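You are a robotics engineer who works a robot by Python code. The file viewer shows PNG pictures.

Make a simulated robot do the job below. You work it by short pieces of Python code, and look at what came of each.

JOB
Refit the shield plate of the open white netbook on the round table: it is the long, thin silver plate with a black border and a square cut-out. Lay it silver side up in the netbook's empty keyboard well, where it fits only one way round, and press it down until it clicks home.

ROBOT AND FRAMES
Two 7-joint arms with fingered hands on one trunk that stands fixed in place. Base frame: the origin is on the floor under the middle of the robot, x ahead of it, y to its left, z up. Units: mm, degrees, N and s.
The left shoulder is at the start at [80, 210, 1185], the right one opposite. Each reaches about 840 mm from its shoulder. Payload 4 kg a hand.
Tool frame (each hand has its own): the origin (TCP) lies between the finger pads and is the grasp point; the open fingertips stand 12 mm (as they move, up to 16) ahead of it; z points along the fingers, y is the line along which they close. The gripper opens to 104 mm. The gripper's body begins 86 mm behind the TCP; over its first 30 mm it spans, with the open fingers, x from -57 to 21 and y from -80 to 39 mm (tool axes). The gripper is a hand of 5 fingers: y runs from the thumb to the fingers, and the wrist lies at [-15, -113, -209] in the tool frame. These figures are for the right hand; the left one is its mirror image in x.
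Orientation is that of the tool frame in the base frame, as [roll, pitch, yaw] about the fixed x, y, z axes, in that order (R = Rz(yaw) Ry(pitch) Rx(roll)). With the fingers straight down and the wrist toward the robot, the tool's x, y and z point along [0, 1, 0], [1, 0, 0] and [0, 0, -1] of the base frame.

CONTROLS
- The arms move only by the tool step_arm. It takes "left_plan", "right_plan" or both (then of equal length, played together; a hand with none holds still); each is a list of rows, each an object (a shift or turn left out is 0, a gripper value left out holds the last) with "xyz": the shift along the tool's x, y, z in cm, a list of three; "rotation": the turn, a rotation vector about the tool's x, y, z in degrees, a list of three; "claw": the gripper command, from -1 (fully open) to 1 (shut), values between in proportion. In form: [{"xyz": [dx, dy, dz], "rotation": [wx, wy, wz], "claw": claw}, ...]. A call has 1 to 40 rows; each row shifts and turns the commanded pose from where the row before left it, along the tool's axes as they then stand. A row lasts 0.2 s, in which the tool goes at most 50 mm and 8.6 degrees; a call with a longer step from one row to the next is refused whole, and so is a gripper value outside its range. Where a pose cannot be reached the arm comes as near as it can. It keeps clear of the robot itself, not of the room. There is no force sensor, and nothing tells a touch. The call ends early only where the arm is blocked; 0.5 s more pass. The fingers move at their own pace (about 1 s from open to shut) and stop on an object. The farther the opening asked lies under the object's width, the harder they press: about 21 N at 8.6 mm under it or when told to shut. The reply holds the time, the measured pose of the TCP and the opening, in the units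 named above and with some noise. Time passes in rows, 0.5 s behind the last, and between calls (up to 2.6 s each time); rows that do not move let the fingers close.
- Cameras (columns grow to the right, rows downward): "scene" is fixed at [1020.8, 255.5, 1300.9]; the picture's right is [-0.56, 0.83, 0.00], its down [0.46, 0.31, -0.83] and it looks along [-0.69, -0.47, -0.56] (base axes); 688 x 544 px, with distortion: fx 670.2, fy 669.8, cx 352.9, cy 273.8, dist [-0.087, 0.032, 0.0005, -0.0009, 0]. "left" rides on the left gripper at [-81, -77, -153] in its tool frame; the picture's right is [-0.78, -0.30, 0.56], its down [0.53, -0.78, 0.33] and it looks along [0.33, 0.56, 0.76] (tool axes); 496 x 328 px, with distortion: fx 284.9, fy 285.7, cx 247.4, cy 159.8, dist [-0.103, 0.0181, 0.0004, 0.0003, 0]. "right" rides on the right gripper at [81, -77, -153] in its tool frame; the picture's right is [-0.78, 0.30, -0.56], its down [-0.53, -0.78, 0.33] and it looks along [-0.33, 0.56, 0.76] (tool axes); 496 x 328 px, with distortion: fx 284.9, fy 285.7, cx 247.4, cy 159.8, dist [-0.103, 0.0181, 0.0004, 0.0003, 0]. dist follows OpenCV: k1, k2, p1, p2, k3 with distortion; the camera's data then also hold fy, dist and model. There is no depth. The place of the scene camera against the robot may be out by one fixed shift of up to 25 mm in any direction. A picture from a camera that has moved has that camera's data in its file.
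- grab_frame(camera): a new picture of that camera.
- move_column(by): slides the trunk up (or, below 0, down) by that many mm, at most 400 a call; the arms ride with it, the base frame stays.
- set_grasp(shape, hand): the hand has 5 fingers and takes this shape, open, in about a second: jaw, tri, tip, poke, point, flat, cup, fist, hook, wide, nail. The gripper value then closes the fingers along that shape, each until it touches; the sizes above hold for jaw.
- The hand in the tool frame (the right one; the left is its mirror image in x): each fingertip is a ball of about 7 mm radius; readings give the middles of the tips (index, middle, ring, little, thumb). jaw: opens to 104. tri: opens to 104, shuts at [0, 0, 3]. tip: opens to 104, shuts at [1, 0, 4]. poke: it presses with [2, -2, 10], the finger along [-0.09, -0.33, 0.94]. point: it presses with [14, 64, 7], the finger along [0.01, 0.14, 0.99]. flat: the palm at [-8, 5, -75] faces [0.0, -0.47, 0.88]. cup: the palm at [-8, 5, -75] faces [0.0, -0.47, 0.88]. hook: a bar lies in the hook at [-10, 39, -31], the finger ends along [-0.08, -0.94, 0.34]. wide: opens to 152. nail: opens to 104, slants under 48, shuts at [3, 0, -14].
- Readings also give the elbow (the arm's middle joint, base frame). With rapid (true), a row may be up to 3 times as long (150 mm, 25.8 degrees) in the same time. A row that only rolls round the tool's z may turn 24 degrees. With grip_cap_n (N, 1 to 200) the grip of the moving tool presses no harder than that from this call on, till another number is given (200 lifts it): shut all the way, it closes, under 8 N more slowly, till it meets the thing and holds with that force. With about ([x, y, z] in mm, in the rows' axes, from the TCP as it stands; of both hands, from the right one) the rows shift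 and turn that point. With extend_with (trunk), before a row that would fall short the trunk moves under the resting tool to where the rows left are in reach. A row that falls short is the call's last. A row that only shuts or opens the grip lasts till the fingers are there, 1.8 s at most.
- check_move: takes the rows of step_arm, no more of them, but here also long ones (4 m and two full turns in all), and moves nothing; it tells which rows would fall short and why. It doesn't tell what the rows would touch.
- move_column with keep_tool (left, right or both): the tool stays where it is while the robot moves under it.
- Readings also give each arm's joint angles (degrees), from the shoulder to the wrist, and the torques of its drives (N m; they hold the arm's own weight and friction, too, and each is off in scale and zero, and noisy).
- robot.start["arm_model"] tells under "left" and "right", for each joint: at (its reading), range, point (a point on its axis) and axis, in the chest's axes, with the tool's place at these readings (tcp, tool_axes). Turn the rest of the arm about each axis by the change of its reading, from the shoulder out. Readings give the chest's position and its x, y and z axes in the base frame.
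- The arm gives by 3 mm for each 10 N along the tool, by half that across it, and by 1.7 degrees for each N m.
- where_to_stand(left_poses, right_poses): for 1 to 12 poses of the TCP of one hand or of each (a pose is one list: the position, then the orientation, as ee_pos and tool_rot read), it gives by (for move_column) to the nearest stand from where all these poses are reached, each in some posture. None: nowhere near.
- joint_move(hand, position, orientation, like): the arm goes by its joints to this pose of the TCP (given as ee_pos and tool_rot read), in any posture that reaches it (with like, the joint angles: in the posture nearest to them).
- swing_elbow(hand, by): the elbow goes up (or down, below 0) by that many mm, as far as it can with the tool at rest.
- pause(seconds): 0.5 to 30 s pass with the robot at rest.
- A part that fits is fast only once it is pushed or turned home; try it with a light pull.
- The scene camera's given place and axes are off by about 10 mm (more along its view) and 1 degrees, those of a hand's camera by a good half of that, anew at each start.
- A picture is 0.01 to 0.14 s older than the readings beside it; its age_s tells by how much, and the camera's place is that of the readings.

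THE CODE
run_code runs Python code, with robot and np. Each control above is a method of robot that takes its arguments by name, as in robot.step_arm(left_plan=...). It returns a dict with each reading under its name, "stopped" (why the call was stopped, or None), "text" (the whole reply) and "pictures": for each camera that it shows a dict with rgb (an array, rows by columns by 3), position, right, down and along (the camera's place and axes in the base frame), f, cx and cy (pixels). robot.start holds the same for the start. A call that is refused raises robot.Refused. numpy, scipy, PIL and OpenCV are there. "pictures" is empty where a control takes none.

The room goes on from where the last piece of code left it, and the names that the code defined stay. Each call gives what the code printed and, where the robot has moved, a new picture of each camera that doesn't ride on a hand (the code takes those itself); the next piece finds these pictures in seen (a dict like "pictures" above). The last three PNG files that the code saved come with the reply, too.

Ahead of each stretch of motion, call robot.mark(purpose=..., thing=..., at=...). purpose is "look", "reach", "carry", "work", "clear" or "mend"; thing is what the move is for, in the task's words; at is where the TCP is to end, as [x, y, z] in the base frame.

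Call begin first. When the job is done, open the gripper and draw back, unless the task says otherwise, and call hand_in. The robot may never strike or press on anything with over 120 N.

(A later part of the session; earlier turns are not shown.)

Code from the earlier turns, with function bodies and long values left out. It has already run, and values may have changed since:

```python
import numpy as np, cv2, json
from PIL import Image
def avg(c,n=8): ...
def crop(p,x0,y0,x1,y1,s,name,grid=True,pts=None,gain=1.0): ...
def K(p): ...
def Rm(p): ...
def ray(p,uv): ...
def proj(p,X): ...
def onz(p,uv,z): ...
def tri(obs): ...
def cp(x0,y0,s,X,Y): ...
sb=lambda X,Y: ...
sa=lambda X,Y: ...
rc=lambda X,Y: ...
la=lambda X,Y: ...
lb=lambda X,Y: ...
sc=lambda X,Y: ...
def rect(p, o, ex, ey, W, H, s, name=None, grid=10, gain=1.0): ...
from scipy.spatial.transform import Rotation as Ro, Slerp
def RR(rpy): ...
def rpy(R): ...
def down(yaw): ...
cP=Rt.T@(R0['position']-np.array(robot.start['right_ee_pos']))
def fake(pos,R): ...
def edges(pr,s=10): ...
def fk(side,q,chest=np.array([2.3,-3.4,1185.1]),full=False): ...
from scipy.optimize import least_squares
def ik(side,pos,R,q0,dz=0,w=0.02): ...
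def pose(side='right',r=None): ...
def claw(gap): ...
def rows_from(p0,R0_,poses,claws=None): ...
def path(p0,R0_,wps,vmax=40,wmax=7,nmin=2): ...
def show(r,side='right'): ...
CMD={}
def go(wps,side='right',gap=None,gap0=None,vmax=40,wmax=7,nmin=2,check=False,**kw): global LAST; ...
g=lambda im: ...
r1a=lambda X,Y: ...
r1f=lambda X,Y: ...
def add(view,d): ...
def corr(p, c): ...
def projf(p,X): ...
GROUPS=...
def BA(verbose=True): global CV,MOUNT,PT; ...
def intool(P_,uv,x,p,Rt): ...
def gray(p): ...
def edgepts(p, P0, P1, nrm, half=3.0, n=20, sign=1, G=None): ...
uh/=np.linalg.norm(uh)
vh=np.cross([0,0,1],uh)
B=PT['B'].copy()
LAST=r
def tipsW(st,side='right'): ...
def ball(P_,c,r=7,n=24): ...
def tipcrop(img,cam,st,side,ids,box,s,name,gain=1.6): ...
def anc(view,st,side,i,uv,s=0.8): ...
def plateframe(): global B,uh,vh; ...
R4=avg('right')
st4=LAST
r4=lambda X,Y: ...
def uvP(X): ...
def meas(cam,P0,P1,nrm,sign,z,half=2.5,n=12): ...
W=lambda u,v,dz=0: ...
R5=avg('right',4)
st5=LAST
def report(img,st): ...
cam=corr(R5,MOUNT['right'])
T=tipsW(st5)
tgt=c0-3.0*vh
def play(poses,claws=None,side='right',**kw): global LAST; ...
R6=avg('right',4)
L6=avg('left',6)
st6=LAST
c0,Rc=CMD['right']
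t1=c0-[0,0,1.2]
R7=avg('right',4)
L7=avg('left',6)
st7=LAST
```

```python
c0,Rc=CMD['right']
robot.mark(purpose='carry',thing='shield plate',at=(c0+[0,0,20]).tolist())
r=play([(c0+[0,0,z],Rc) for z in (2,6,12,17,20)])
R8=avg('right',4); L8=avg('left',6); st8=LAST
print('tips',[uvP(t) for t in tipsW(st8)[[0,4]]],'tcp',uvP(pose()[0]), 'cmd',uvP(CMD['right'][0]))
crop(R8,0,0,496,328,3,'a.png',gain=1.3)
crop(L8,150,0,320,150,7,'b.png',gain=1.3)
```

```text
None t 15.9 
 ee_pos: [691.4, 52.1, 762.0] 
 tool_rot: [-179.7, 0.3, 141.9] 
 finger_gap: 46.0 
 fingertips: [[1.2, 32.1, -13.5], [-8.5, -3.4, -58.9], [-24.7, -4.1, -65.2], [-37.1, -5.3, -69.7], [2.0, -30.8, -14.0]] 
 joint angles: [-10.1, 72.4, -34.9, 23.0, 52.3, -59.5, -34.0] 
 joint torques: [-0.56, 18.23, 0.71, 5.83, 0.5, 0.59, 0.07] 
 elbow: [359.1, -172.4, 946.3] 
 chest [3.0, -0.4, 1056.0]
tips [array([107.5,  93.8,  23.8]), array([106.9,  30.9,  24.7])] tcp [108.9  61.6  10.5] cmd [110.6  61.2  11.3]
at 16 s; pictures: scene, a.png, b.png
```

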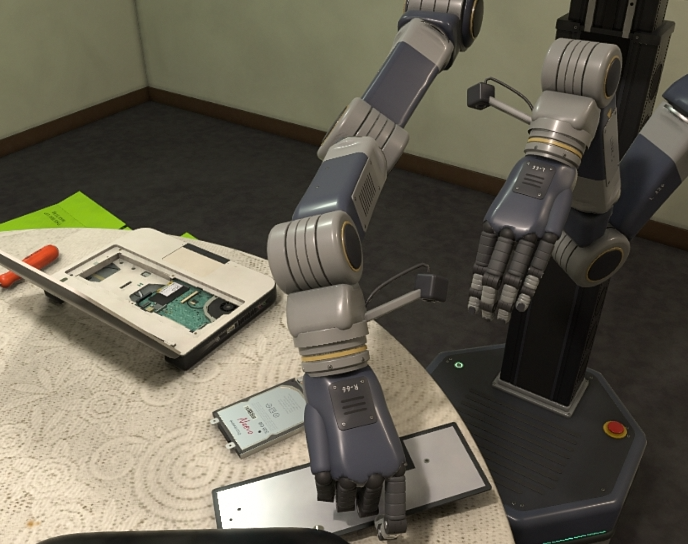

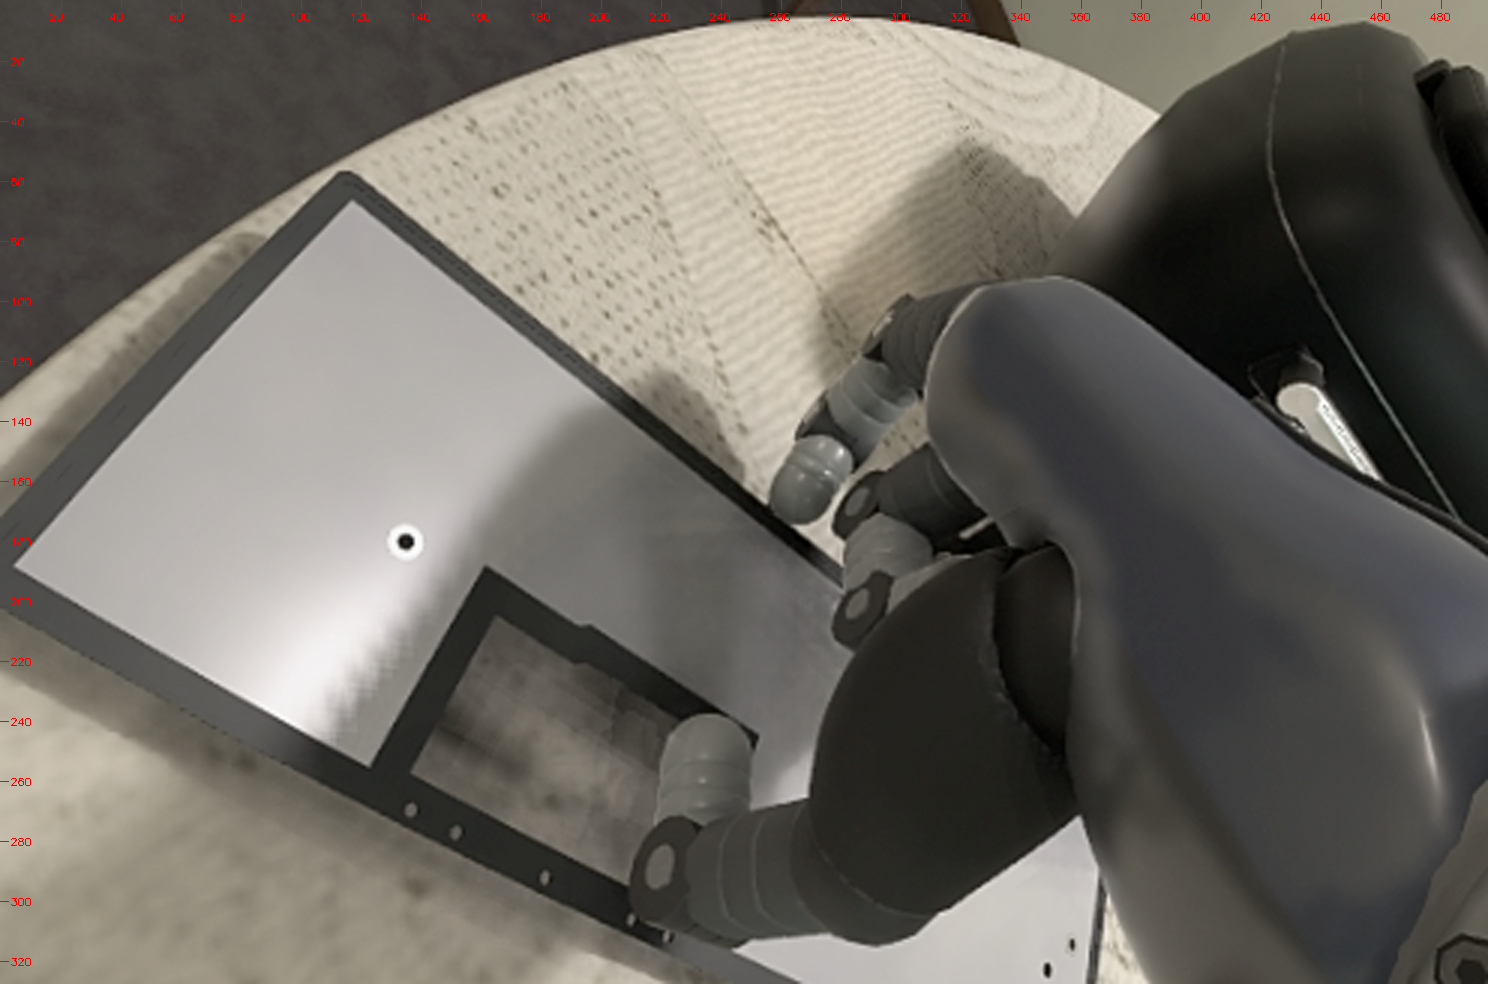

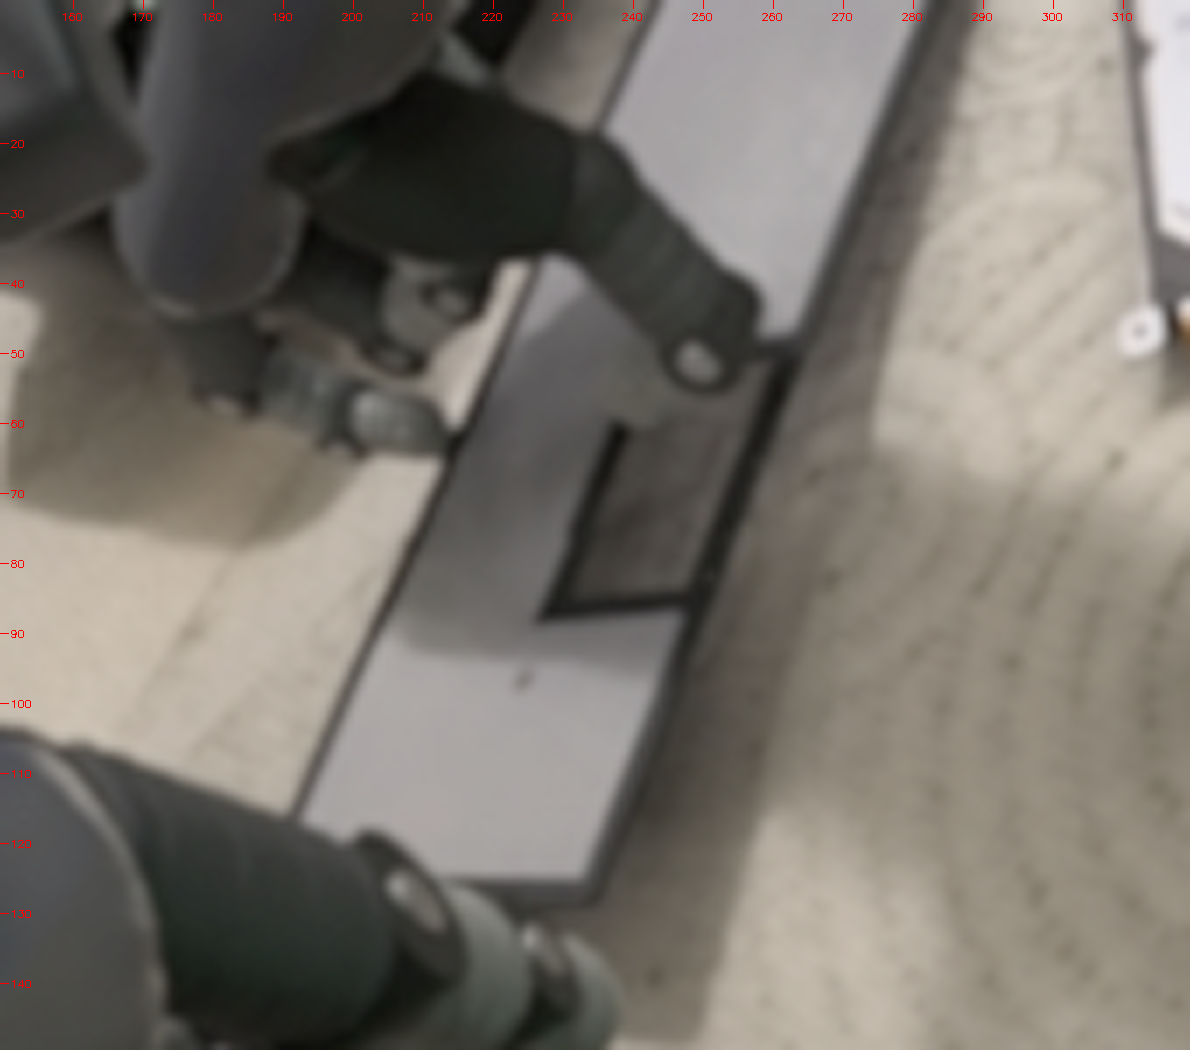

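```python
PM={k:np.r_[uvP(PT[k])[:2],0] for k in ['hole','cut1','cut2','d1','d2','d3','d4','d5','hole2']}
for k,uv in {'Ci':r4(526,199),'Bi':r4(69,777),'cutL':r4(589,1033)}.items(): PM[k]=np.r_[uvP(onz(CV['R4'],uv,B[2]))[:2],0]
for k,uv in {'hole3':sb(168,538),'hole2':sb(208,485),'Ai':sb(93,403)}.items(): PM[k]=np.r_[uvP(onz(CV['S0'],uv,B[2]))[:2],0]
print(PM)
CORN=np.array([[0,-.2,0],[250,-.2,0],[250,87.7,0],[0,87.7,0]])
def fitplate(obs,init=None):
    # obs: list of (cam, {name:uv})
    R0_,t0=init if init else (np.array([uh,vh,[0,0,1]]).T,B)
    def f(x):
        R=Ro.from_rotvec(x[3:]).as_matrix()@R0_; return np.concatenate([(projf(c,np.array([PM[k] for k in d])@R.T+t0+x[:3])-np.array(list(d.values()))).ravel() for c,d in obs])
    s=least_squares(f,np.zeros(6),loss='soft_l1'); R=Ro.from_rotvec(s.x[3:]).as_matrix()@R0_; print('res',np.round(s.fun,1)); return R,t0+s.x[:3]
S8=avg('scene',4)
c8=corr(R8,MOUNT['right'])
o8={'hole':r1f(405,541),'cut2':r1f(486,565),'Ci':r1f(352,199),'Bi':r1f(14,565),'cutL':r1f(370,767),'d1':r1f(411,810),'d2':r1f(456,832.5),'d3':r1f(545,877),'hole2':r1f(1047.5,970),'hole3':r1f(1072,944)}
Rp,tp=fitplate([(c8,o8)])
print('corners B A D C',CORN@Rp.T+tp)
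p,Rt=pose(); print('in tool',rpy(Rt.T@Rp),Rt.T@(tp-p)); print('tips in plate',(tipsW(st8)-tp)@Rp)
crop(S8,195,400,500,544,5,'b.png',pts=projf(CV['S0'],np.array(list(PM.values())+list(CORN))@Rp.T+tp))
```

```text
{'hole': array([45.2, 36.6,  0. ]), 'cut1': array([122.1,  42.4,   0. ]), 'cut2': array([58.2, 40.9,  0. ]), 'd1': array([67. ,  2.1,  0. ]), 'd2': array([75.1,  2.2,  0. ]), 'd3': array([92. ,  2.2,  0. ]), 'd4': array([109.9,   2.3,   0. ]), 'd5': array([118.1,   2.4,   0. ]), 'hole2': array([227.4,  29.7,   0. ]), 'Ci': array([ 4.6, 82.3,  0. ]), 'Bi': array([4.9, 4.4, 0. ]), 'cutL': array([58.4,  4.3,  0. ]), 'hole3': array([236.4,  39. ,   0. ]), 'Ai': array([245.1,   4.9,   0. ])}
res [ 0.1  0.1 -0.2 -0.4 -0.2 -0.2 -0.1  0.8 -0.4  0.4  0.2 -0.5  0.3 -0.4  0.4 -0.5 -0.2  0.6 -0.   0.3]
corners B A D C [[566.9  77.7 779.9]
 [757.7 -82.4 758.8]
 [814.3 -15.1 760. ]
 [623.4 145.  781.1]]
in tool [-178.9   -5.1 -178.1] [113.7 -56.6 -18.2]
tips in plate [[109.5  92.4   3.4]
 [116.3  58.1  50.3]
 [131.9  58.1  58. ]
 [143.8  57.4  63.6]
 [110.7  29.5   5.2]]
at 16 s; pictures: b.png
```

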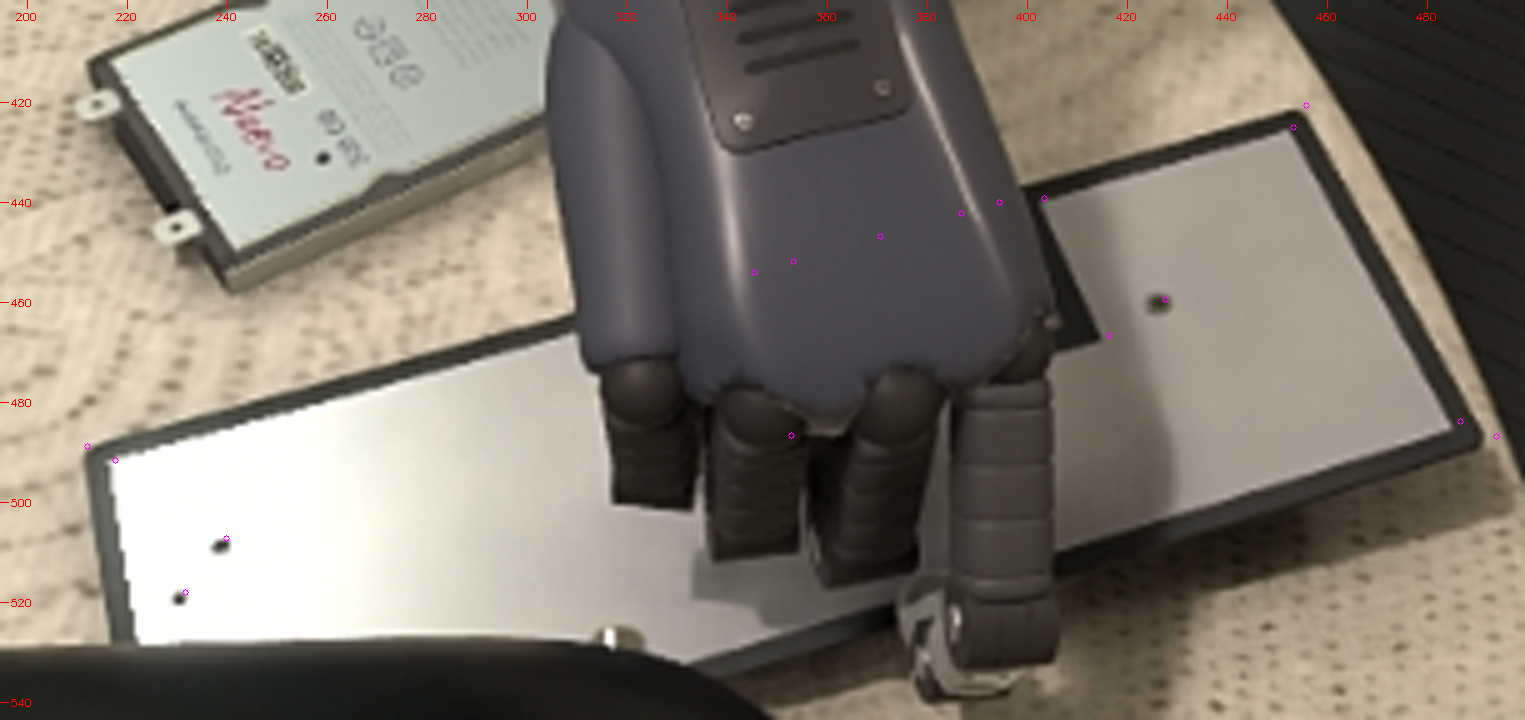

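```python
Rp,tp=fitplate([(c8,o8)])
Tpl=(Rt.T@Rp,Rt.T@(tp-p))
for k in ['wellFL','wellFR','wellBL','wellBR','screwBL','screwF','screwR','con1','con2','lab1','pwr']: print(k,PT[k])
zd=np.mean([PT[k][2] for k in GROUPS['deck']]); zl=np.mean([PT[k][2] for k in GROUPS['ledge']]); print(zd,zl)
d=(PT['wellFR']-PT['wellFL'])+(PT['wellBR']-PT['wellBL']); d[2]=0; wu=d/np.linalg.norm(d); wv=np.cross([0,0,1],wu); WO=PT['wellFL'].copy(); WO[2]=zd
WW=lambda u,v,dz=0: WO+u*wu+v*wv+np.array([0,0,dz])
uvW=lambda X: np.array([(X-WO)@wu,(X-WO)@wv,X[2]-WO[2]])
def measW(cam,a,b,nrm,sign,dz=0,half=2.5,n=14):
    e=edgepts(cam,WW(*a,dz),WW(*b,dz),nrm,half,n,sign); return np.array([uvW(onz(cam,tuple(x),zd+dz)) for x in e])
def line(e,ax):
    c=np.polyfit(e[:,1-ax],e[:,ax],1); return np.round([np.polyval(c,0),np.polyval(c,[88,250][ax]),np.std(e[:,ax]-np.polyval(c,e[:,1-ax]))],2).tolist()
dl=zl-zd
print('back top R1',line(measW(CV['R1'],(10,89),(195,89),wv,1),1),'bottom',line(measW(CV['R1'],(10,89),(195,89),-wv,1,dl),1))
print('back top R0',line(measW(CV['R0'],(195,89),(245,89),wv,1),1))
print('left top R1',line(measW(CV['R1'],(0,6),(0,82),-wu,1,half=1.8),0),'bottom',line(measW(CV['R1'],(0,6),(0,82),wu,1,dl,half=1.8),0))
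print('right top R1',line(measW(CV['R1'],(252,6),(252,75),wu,1,half=1.8),0))
print('front top S0',line(measW(CV['S0'],(15,0),(240,0),-wv,1),1),'bottom',line(measW(CV['S0'],(15,0),(240,0),wv,1,dl),1))
print('right top S0',line(measW(CV['S0'],(252,8),(252,80),wu,1),0),'bottom',line(measW(CV['S0'],(252,8),(252,75),-wu,1,dl),0))
i1=rect(CV['S0'],WW(-20,110),wu,-wv,290,130,5); i2=rect(CV['R1'],WW(-20,110),wu,-wv,290,130,5)
Image.fromarray(np.vstack([i1,i2])).save('a.png'); print(np.degrees(np.arctan2(wv[1],wv[0])))
```

```text
res [ 0.1  0.1 -0.2 -0.4 -0.2 -0.2 -0.1  0.8 -0.4  0.4  0.2 -0.5  0.3 -0.4  0.4 -0.5 -0.2  0.6 -0.   0.3]
wellFL [ 529.1 -239.3  778.4]
wellFR [ 529.7 -490.6  778.7]
wellBL [ 616.7 -238.3  778.7]
wellBR [ 617.9 -490.8  778.4]
screwBL [ 607.  -250.4  773.6]
screwF [ 535.  -365.1  773.8]
screwR [ 554.3 -478.9  774. ]
con1 [ 538.9 -315.8  769.6]
con2 [ 567.3 -316.   769.5]
lab1 [ 570.2 -340.4  769.5]
pwr [ 631. -474.  780.]
778.5309791172409 773.8483178210975
back top R1 [89.13, 89.37, 0.13] bottom [89.38, 89.58, 0.1]
back top R0 [89.46, 89.42, 0.13]
left top R1 [-0.9, -1.0, 0.07] bottom [-0.93, -1.19, 0.04]
right top R1 [252.11, 252.22, 0.08]
front top S0 [-0.23, -1.38, 0.13] bottom [-0.23, -1.52, 0.22]
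right top S0 [252.94, 253.16, 0.16] bottom [252.97, 253.16, 0.11]
0.20043186093134094
at 16 s; pictures: a.png
```

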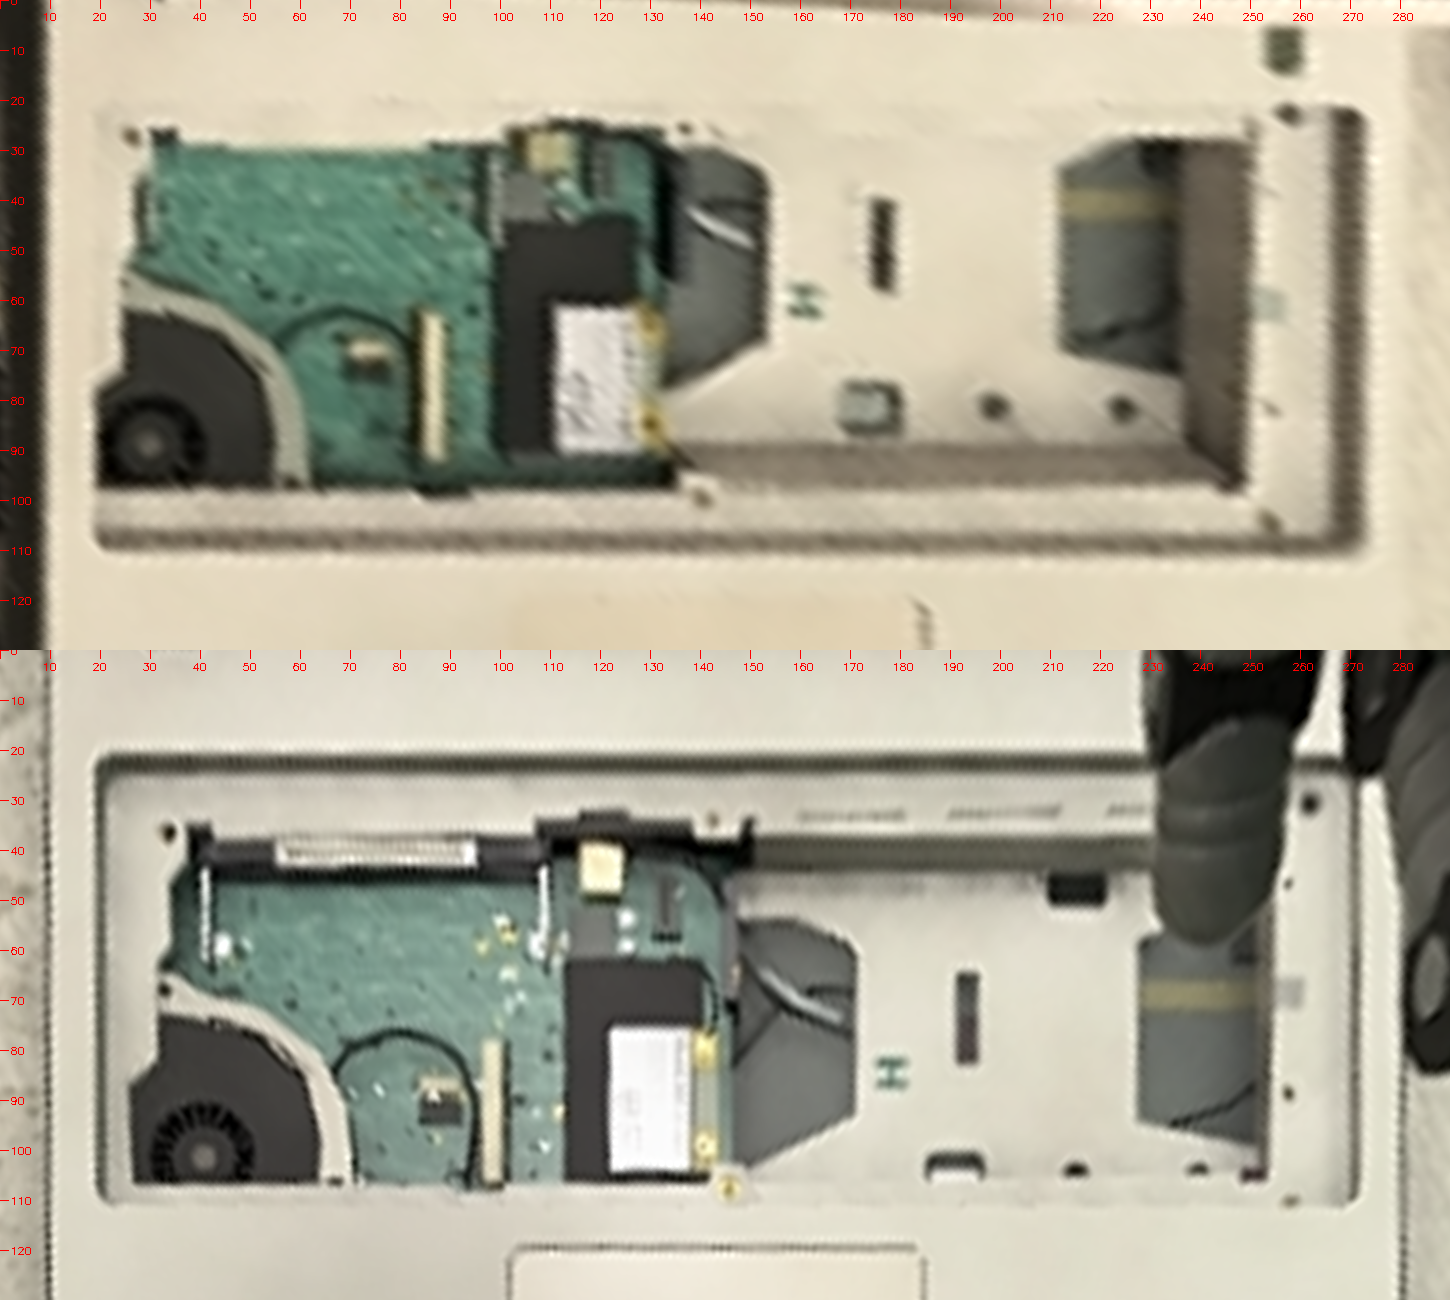

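```python
RW=np.array([wu,wv,[0,0,1]]).T
def tool_for(u,v,dz,tilt_u=6,tilt_v=0,yaw=0):
    # plate origin (front-left top corner) at WW(u,v,dz); tilt_u: back edge up; tilt_v: right end down
    Rpl=RW@Ro.from_euler('xyz',[tilt_u,tilt_v,yaw],degrees=True).as_matrix(); Rt_=Rpl@Tpl[0].T
    return WW(u,v,dz)-Rt_@Tpl[1],Rt_
def plate_at(p,Rt_): return CORN@(Rt_@Tpl[0]).T+p+Rt_@Tpl[1]
hp,hR=tool_for(0.8,1.5,12); print(hp,rpy(hR))
c0,Rc=CMD['right']
sl=Slerp([0,1],Ro.from_matrix([Rc,hR]))
wps=[(c0+[-12,-16,35],sl(0.06).as_matrix()),(np.array([625,-110,822.]),sl(0.62).as_matrix()),(np.array([592,-260,818.]),sl(0.97).as_matrix()),(hp,hR)]
ps=path(c0,Rc,wps,vmax=26,wmax=4.5)
for a,b in ps: print(a,plate_at(a,b).round().astype(int).tolist())
go(wps,vmax=26,wmax=4.5,check=True)
```

```text
[ 591.7 -352.9  787.6] [175.2   5.3  91.6]
[689.6  47.5 773.3] [[565, 74, 791], [755, -87, 769], [812, -21, 771], [622, 141, 793]]
[683.7  39.7 792.2] [[560, 69, 810], [746, -97, 789], [804, -32, 790], [619, 135, 812]]
[675.9  26.6 801.8] [[554, 62, 818], [732, -113, 799], [793, -50, 801], [615, 124, 821]]
[667.3   9.1 807.9] [[547, 52, 823], [714, -133, 806], [780, -75, 808], [613, 111, 826]]
[658.4 -11.9 812.9] [[542, 40, 827], [694, -158, 812], [764, -104, 815], [612, 94, 830]]
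[649.3 -35.4 816.9] [[537, 26, 829], [673, -184, 817], [747, -136, 820], [611, 74, 833]]
[640.6 -60.1 819.7] [[534, 11, 831], [651, -210, 820], [729, -169, 825], [612, 52, 835]]
[632.5 -85.  821.4] [[532, -5, 831], [631, -235, 823], [712, -200, 828], [613, 29, 836]]
[ 625.3 -108.9  822. ] [[531, -23, 830], [614, -258, 824], [696, -229, 829], [613, 6, 836]]
[ 618.5 -132.2  821.9] [[529, -40, 829], [598, -281, 824], [682, -257, 830], [613, -16, 835]]
[ 611.4 -156.2  821.6] [[528, -59, 828], [581, -303, 824], [667, -285, 831], [614, -40, 835]]
[ 604.5 -180.6  821.1] [[527, -78, 826], [565, -325, 824], [652, -312, 831], [614, -65, 834]]
[ 598.6 -205.2  820.4] [[527, -99, 825], [552, -348, 823], [639, -339, 831], [614, -90, 833]]
[ 594.3 -229.7  819.4] [[527, -121, 823], [542, -370, 822], [629, -365, 831], [614, -115, 832]]
[ 592.1 -253.9  818.3] [[527, -143, 822], [536, -393, 821], [623, -390, 830], [615, -140, 830]]
[ 591.9 -277.7  815.7] [[529, -166, 819], [534, -416, 819], [621, -414, 828], [616, -164, 828]]
[ 591.8 -301.4  809.2] [[529, -189, 812], [533, -439, 812], [620, -438, 821], [617, -188, 821]]
[ 591.8 -324.8  800.1] [[530, -212, 803], [532, -462, 803], [619, -462, 812], [618, -212, 812]]
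[ 591.7 -343.6  791.8] [[530, -231, 795], [531, -481, 795], [619, -480, 804], [618, -230, 804]]
[ 591.7 -352.9  787.6] [[530, -240, 791], [531, -490, 791], [619, -490, 800], [618, -240, 800]]
20 every row is in reach
right fingertips at the last pose, as now bent (base frame): [[620.0, -348.0, 803.0], [583.0, -356.0, 847.0], [582.0, -371.0, 854.0], [580.0, -382.0, 860.0], [560.0, -350.0, 799.0]]
at 16 s; pictures: scene
```

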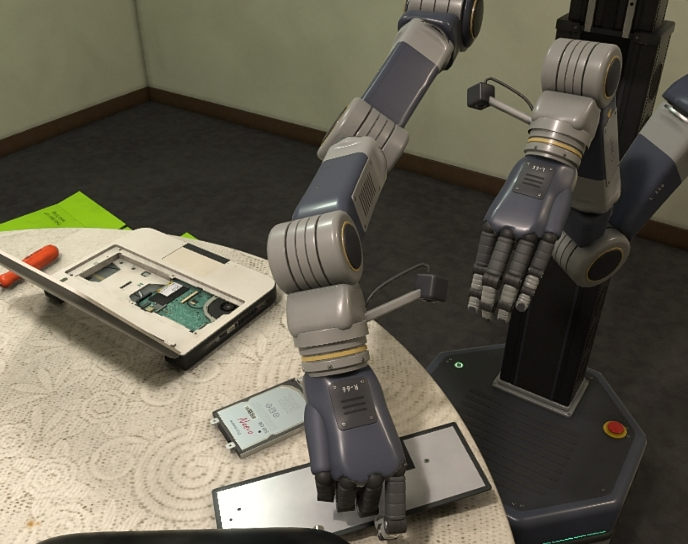

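```python
wps=[(c0+[-10,-13,33],sl(0.08).as_matrix()),(np.array([645,-12,818.]),sl(0.45).as_matrix()),(np.array([606,-85,822.]),sl(0.9).as_matrix()),(np.array([588,-160,821.]),hR),(np.array([587,-270,815.]),hR),(hp,hR)]
ps=path(c0,Rc,wps,vmax=26,wmax=4.5)
for a,b in ps: print(a,plate_at(a,b).round().astype(int).tolist(),'cam',(a+b@cP).round())
go(wps,vmax=26,wmax=4.5,check=True)
```

```text
[689.8  47.2 774.1] [[566, 75, 792], [754, -88, 770], [812, -22, 772], [623, 141, 794]] cam [577.  40. 927.]
[684.2  39.9 792.8] [[561, 72, 810], [743, -98, 789], [803, -34, 791], [621, 136, 812]] cam [570.  38. 945.]
[676.1  29.6 802.5] [[555, 70, 818], [726, -112, 800], [790, -51, 802], [619, 130, 821]] cam [561.  35. 953.]
[667.1  18.2 809.4] [[549, 67, 824], [707, -126, 808], [775, -71, 811], [618, 122, 827]] cam [551.  33. 959.]
[657.7   6.2 814.2] [[544, 65, 827], [685, -141, 814], [758, -92, 817], [617, 114, 831]] cam [542.  31. 962.]
[648.7  -6.5 817.2] [[540, 61, 829], [664, -156, 818], [740, -112, 822], [617, 105, 833]] cam [533.  29. 964.]
[640.3 -19.2 818.8] [[538, 57, 829], [644, -169, 820], [723, -132, 825], [617, 94, 833]] cam [527.  26. 964.]
[632.3 -31.9 820. ] [[536, 53, 828], [622, -182, 822], [705, -151, 827], [619, 83, 834]] cam [521.  23. 964.]
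[624.4 -45.  820.9] [[536, 48, 828], [601, -193, 823], [686, -170, 830], [621, 71, 834]] cam [517.  21. 963.]
[616.8 -59.2 821.6] [[537, 41, 827], [582, -205, 824], [668, -189, 831], [623, 57, 834]] cam [513.  16. 962.]
[609.7 -75.3 821.9] [[536, 30, 827], [565, -218, 825], [652, -208, 833], [623, 40, 834]] cam [510.   7. 962.]
[602.7 -94.3 822. ] [[534, 14, 826], [552, -235, 825], [639, -229, 833], [621, 20, 834]] cam [506.  -8. 961.]
[ 595.  -118.9  821.7] [[530, -8, 825], [539, -258, 825], [626, -255, 833], [618, -5, 834]] cam [501. -28. 960.]
[ 589.2 -146.   821.3] [[527, -33, 824], [529, -283, 824], [617, -283, 833], [615, -33, 833]] cam [497. -53. 959.]
[ 587.8 -171.9  820.7] [[526, -59, 824], [527, -309, 824], [615, -309, 833], [614, -59, 833]] cam [496. -78. 958.]
[ 587.4 -197.7  819.9] [[526, -85, 823], [527, -335, 823], [614, -335, 832], [614, -85, 832]] cam [ 496. -104.  957.]
[ 587.2 -223.7  818.6] [[526, -111, 821], [527, -361, 821], [614, -361, 831], [613, -111, 831]] cam [ 496. -130.  956.]
[ 587.  -249.5  816.8] [[526, -137, 820], [527, -387, 820], [614, -386, 829], [613, -136, 829]] cam [ 495. -156.  954.]
[ 587.  -274.8  814.4] [[526, -162, 817], [527, -412, 817], [614, -412, 827], [613, -162, 827]] cam [ 495. -181.  952.]
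[ 587.8 -299.6  809. ] [[526, -187, 812], [527, -437, 812], [615, -436, 821], [614, -186, 821]] cam [ 496. -206.  947.]
[ 589.3 -324.   800.3] [[528, -211, 803], [529, -461, 803], [616, -461, 812], [615, -211, 812]] cam [ 498. -230.  938.]
[ 590.9 -343.3  792. ] [[530, -231, 795], [530, -481, 795], [618, -480, 804], [617, -230, 804]] cam [ 499. -250.  930.]
[ 591.7 -352.9  787.6] [[530, -240, 791], [531, -490, 791], [619, -490, 800], [618, -240, 800]] cam [ 500. -259.  925.]
23 every row is in reach
right fingertips at the last pose, as now bent (base frame): [[620.0, -348.0, 803.0], [583.0, -355.0, 847.0], [581.0, -370.0, 855.0], [579.0, -382.0, 861.0], [559.0, -349.0, 799.0]]
at 16 s; pictures: scene
```

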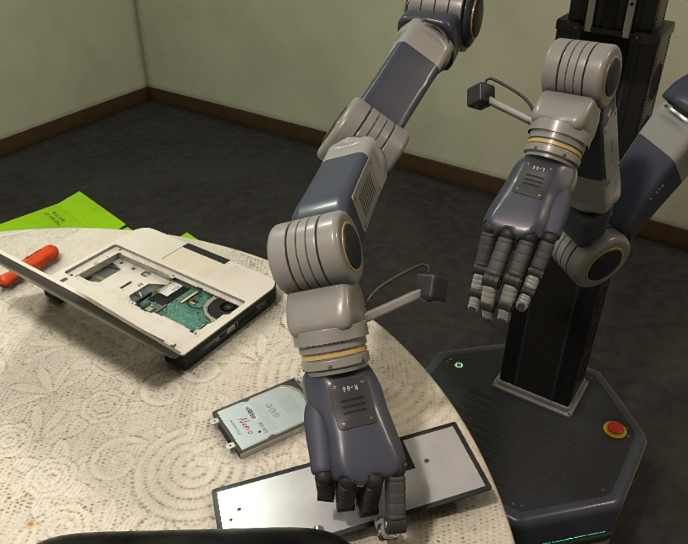

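```python
hp,hR=tool_for(0.8,1.5,16); wps[-1]=(hp,hR)
robot.mark(purpose='carry',thing='shield plate',at=hp.tolist())
r=go(wps,vmax=26,wmax=4.5)
R9=avg('right',6); S9=avg('scene',6); st9=LAST
crop(R9,0,0,496,328,3,'a.png',gain=1.2)
crop(S9,40,190,300,380,5,'b.png')
```

```text
None t 21.1 
 ee_pos: [591.2, -352.4, 791.6] 
 tool_rot: [175.5, 5.4, 91.8] 
 finger_gap: 46.0 
 fingertips: [[1.2, 32.1, -13.5], [-8.5, -3.4, -58.9], [-24.7, -4.1, -65.2], [-37.1, -5.3, -69.7], [0.8, -30.2, -13.3]] 
 joint angles: [45.8, 43.7, -37.9, 86.7, 26.9, -78.2, -4.9] 
 joint torques: [-0.51, 11.52, 1.47, 5.77, -0.06, 0.85, 0.11] 
 elbow: [205.5, -360.0, 826.1] 
 chest [2.4, -0.4, 1055.8]
at 21 s; pictures: scene, a.png, b.png
```

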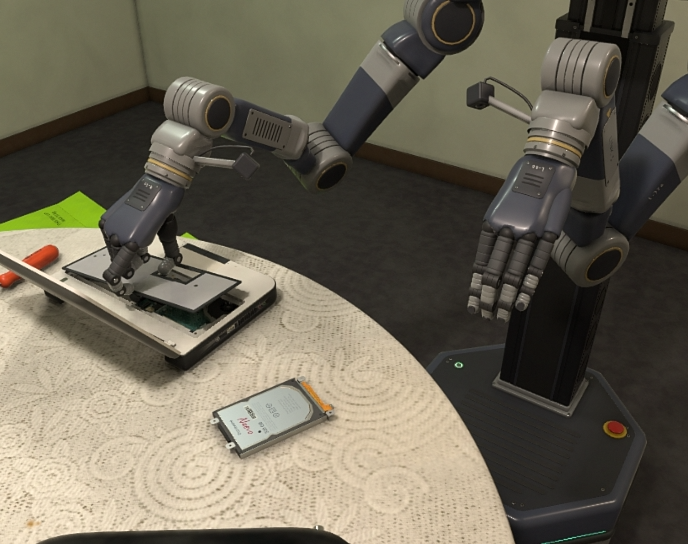

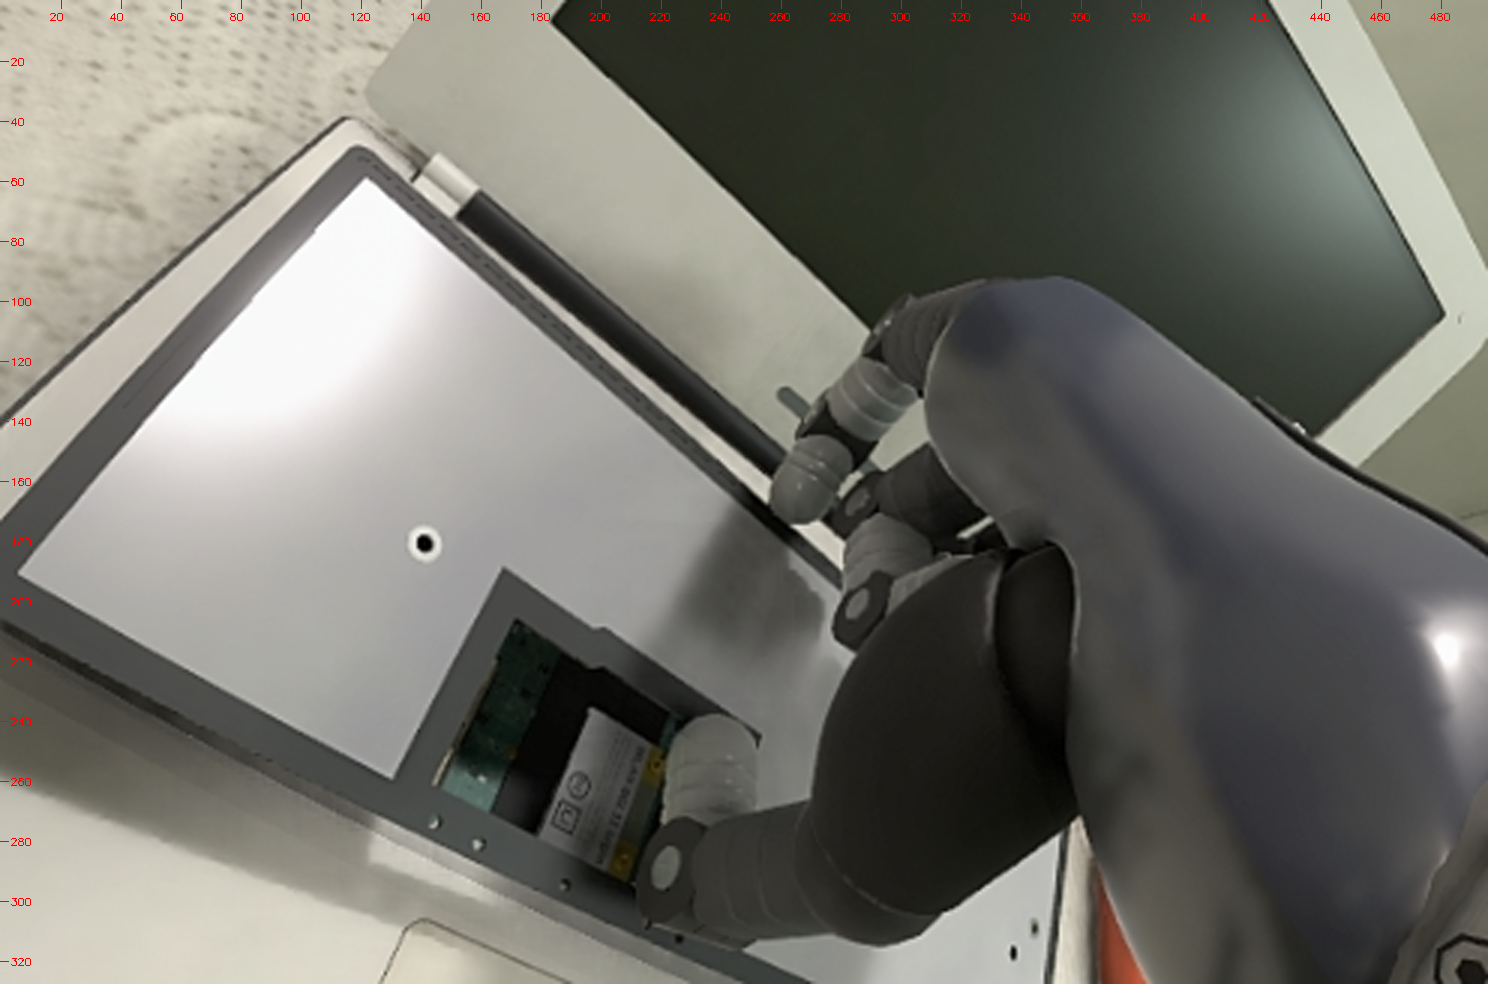

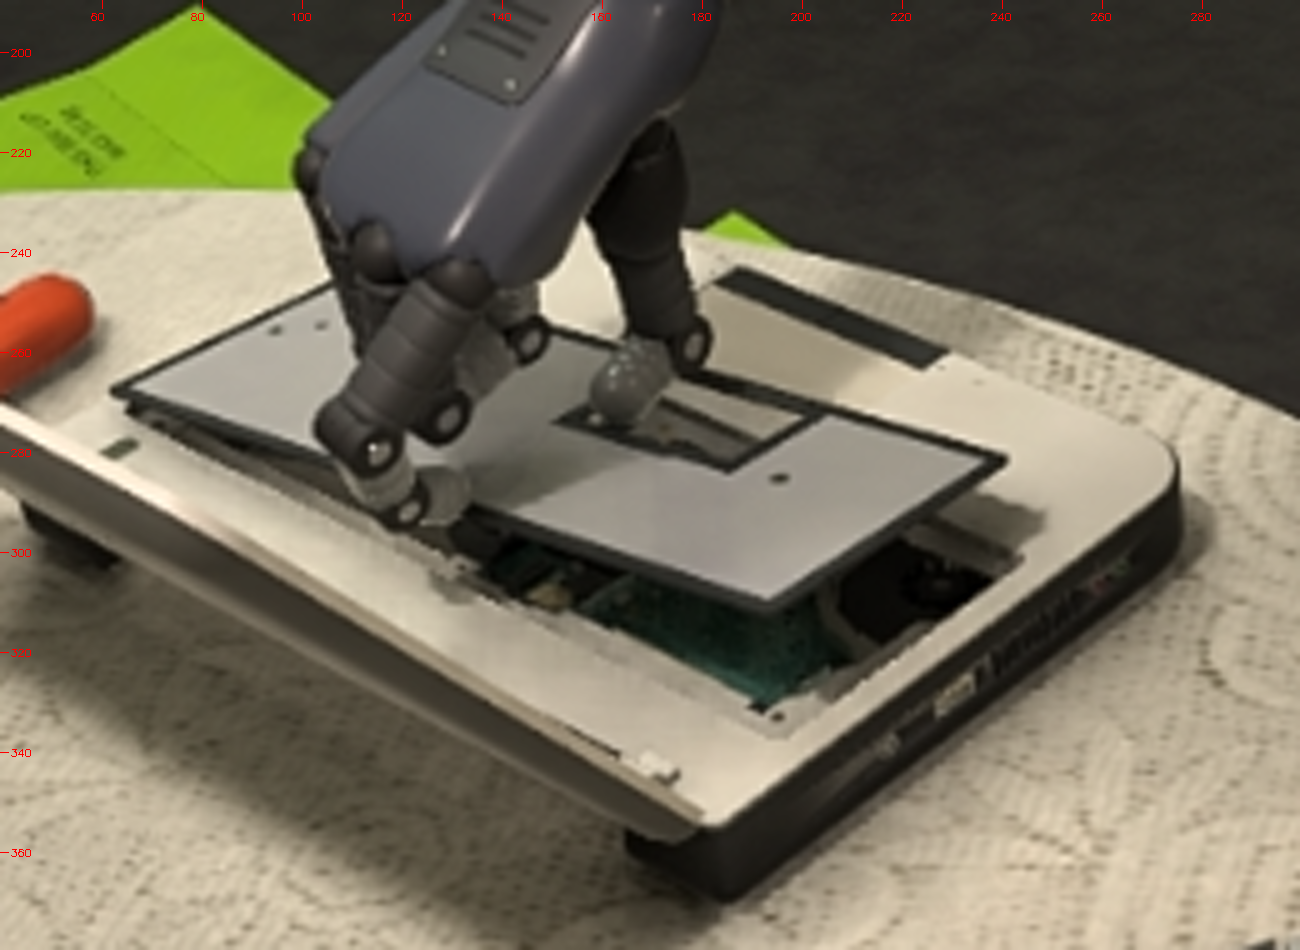

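```python
s9=lambda X,Y:cp(40,190,5,X,Y)
PM['Di']=np.array([245.1,82.6,0])
c9=corr(R9,MOUNT['right'])
o9={'hole':r1f(424,543),'cut2':r1f(503,567),'Ci':r1f(366,178),'Bi':r1f(18,572),'cutL':r1f(393,779),'d1':r1f(434,821.5),'d2':r1f(478,844.5),'d3':r1f(565,885),'hole2':r1f(1013,952.5),'hole3':r1f(1034.5,928),'cut1':r1f(762,735)}
os9={'hole':s9(779,478),'hole2':s9(321,325),'hole3':s9(276,330),'Bi':s9(987,460),'Ci':s9(767,599),'Di':s9(128,389),'cut2':s9(729,473),'cut1':s9(553,421),'cutL':s9(828,415)}
p,Rt=pose(); init=(Rt@Tpl[0],p+Rt@Tpl[1])
def summ(Rp,tp):
    print('corners B A D C in well',np.array([uvW(x) for x in CORN@Rp.T+tp]).round(1).tolist(),'angles',rpy(RW.T@Rp).round(2))
for obs in ([(c9,o9)],[(CV['S0'],os9)],[(c9,o9),(CV['S0'],os9)]):
    Rp,tp=fitplate(obs,init); summ(Rp,tp)
print('in tool',rpy(Rt.T@Rp),Rt.T@(tp-p)); print('tips in plate',((tipsW(st9)-tp)@Rp)[[0,4]]); print('tips in well',[uvW(t) for t in tipsW(st9)[[0,4]]])
# check camera against the netbook
crop(R9,0,0,330,328,4,'a.png',gain=1.2,pts=projf(c9,np.array([PT[k] for k in ['lab1','lab2','con1','con2','screwF']]+[WW(u,-.5) for u in range(0,150,5)])))
```

```text
res [ 0.2  0.1  0.2 -0.2 -0.3 -0.2 -0.2  0.9 -0.3  0.6  0.3 -0.4  0.5 -0.8  0.1 -0.7 -0.1  1.1 -0.1  0.4 -0.3 -0.3]
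corners B A D C in well [[4.0, -3.6, 26.4], [252.7, 5.5, 2.9], [250.2, 93.1, 9.8], [1.4, 83.9, 33.3]] angles [4.6 5.4 2.1]
res [ 0.   0.   0.5 -0.1  0.1  0.2 -0.2 -0.2  0.3 -0.  -0.2 -0.3 -0.   0.2 -0.8  0.3  0.2 -0.2]
corners B A D C in well [[2.9, -2.0, 28.8], [251.6, 6.6, 4.5], [249.2, 94.2, 10.8], [0.5, 85.6, 35.1]] angles [4.1 5.6 2. ]
res [ 0.3  0.1  0.3 -0.3 -0.2 -0.5 -0.2  0.9 -0.1  0.7  0.5 -0.3  0.7 -0.7  0.3 -0.6  0.   1.1  0.   0.4 -0.1 -0.4  0.5  0.3  0.8  0.1  0.4  0.4  0.2
  0.3  1.   0.   0.2 -0.3  0.5  0.5 -0.4  0.5  0.6  0.3]
corners B A D C in well [[4.1, -3.7, 26.6], [252.8, 5.6, 3.0], [250.1, 93.1, 9.9], [1.4, 83.9, 33.6]] angles [4.5 5.4 2.1]
in tool [-180.   -10.8 -179.7] [109.3 -60.1 -28.8]
tips in plate [[108.5  92.8   5.2]
 [109.3  30.5   5.2]]
tips in well [array([109.7,  92.6,  28.9]), array([112.4,  30.5,  23.8])]
at 21 s; pictures: a.png
```

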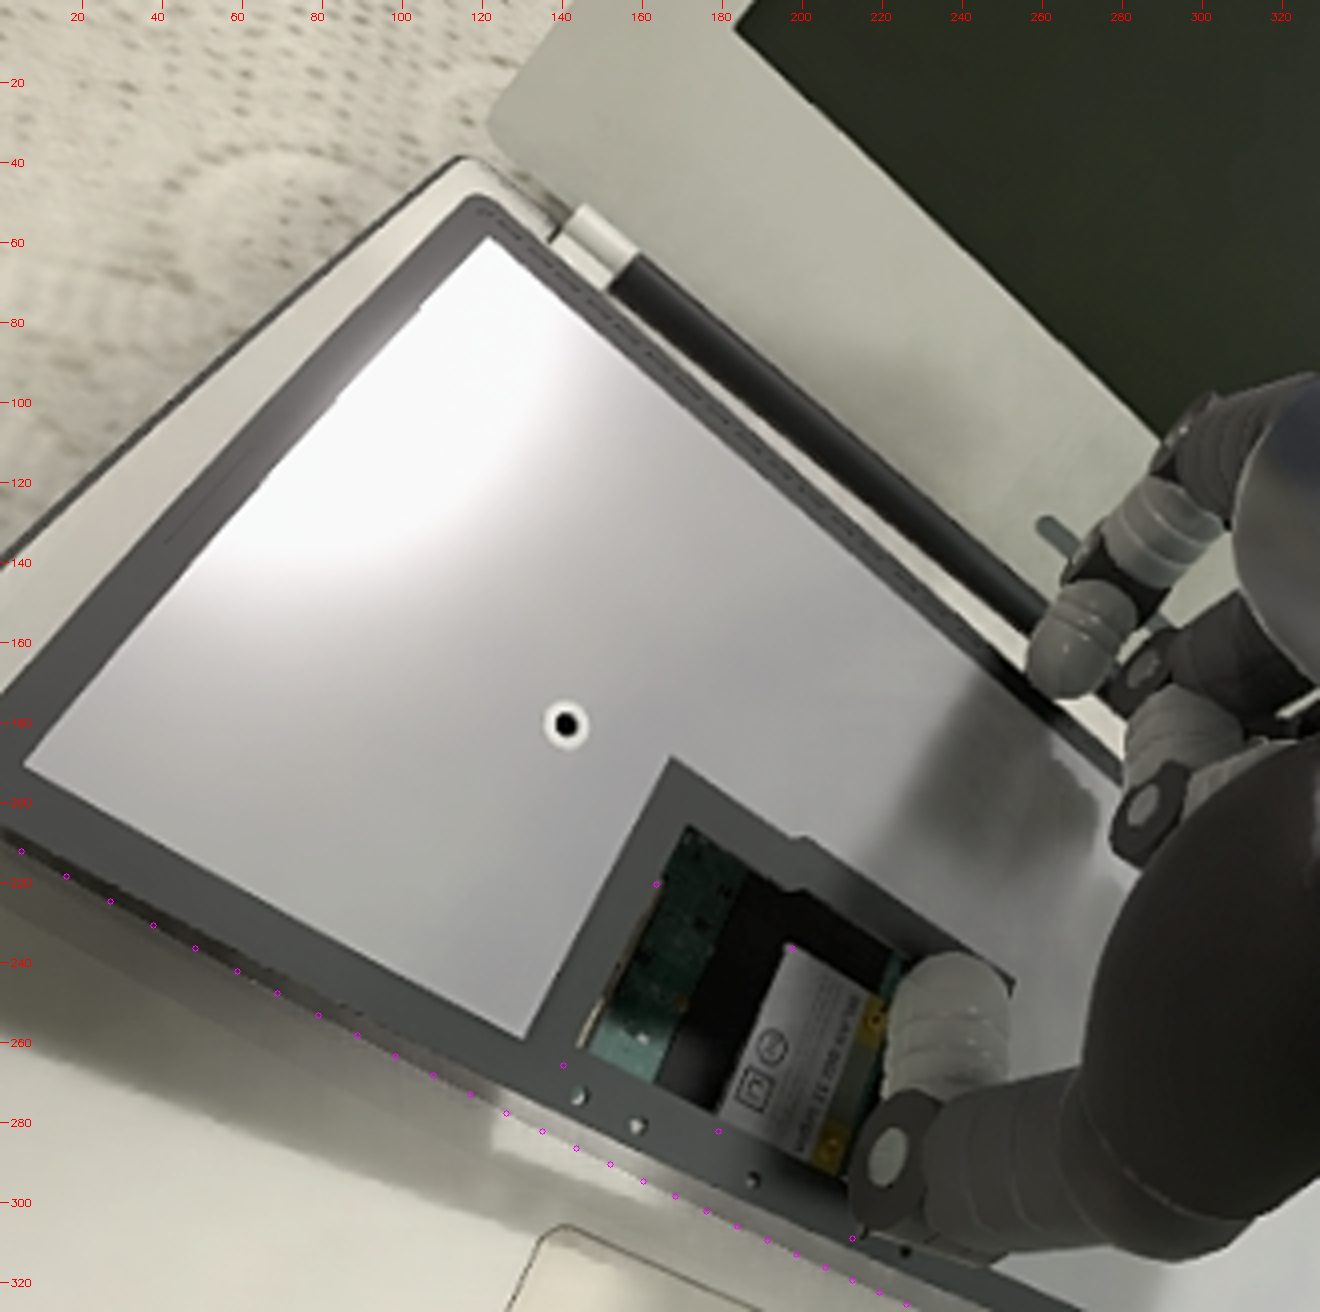

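```python
def deckcheck(cam):
    out={}
    out['left edge u']=line(measW(cam,(-11,35),(-11,105),wu,1,half=2.5),0)
    out['pad back v']=line(measW(cam,(90,-9.5),(112,-9.5),wv,1,half=1.5),1)[0:1]+[measW(cam,(90,-9.5),(112,-9.5),wv,1,half=1.5)[:,1].mean().round(2),measW(cam,(90,-9.5),(112,-9.5),-wv,1,half=1.5)[:,1].mean().round(2)]
    out['pad left u']=[measW(cam,(82,-13),(82,-18),wu,1,half=1.8,n=5)[:,0].mean().round(2),measW(cam,(82,-13),(82,-18),-wu,1,half=1.8,n=5)[:,0].mean().round(2)]
    out['hinge bar v']=measW(cam,(25,116),(85,116),-wv,1,half=3)[:,1].mean().round(2)
    return out
print(deckcheck(CV['R1'])); print(deckcheck(c9))
i1=rect(CV['R1'],WW(-30,140),wu,-wv,170,170,4); i2=rect(c9,WW(-30,140),wu,-wv,170,170,4)
i3=rect(CV['R1'],WW(60,60,-9),wu,-wv,85,70,8); i4=rect(c9,WW(60,60,-9),wu,-wv,85,70,8)
Image.fromarray(np.vstack([np.hstack([i1,i2]),np.hstack([i3,i4])])).save('a.png')
```

```text
{'left edge u': [-9.75, -9.77, 0.1], 'pad back v': [-8.72, np.float64(-8.78), np.float64(-10.28)], 'pad left u': [np.float64(82.55), np.float64(81.17)], 'hinge bar v': np.float64(115.52)}
{'left edge u': [-10.9, -11.1, 0.02], 'pad back v': [-8.8, np.float64(-8.52), np.float64(-9.19)], 'pad left u': [np.float64(81.18), np.float64(80.49)], 'hinge bar v': np.float64(115.63)}
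at 21 s; pictures: a.png
```

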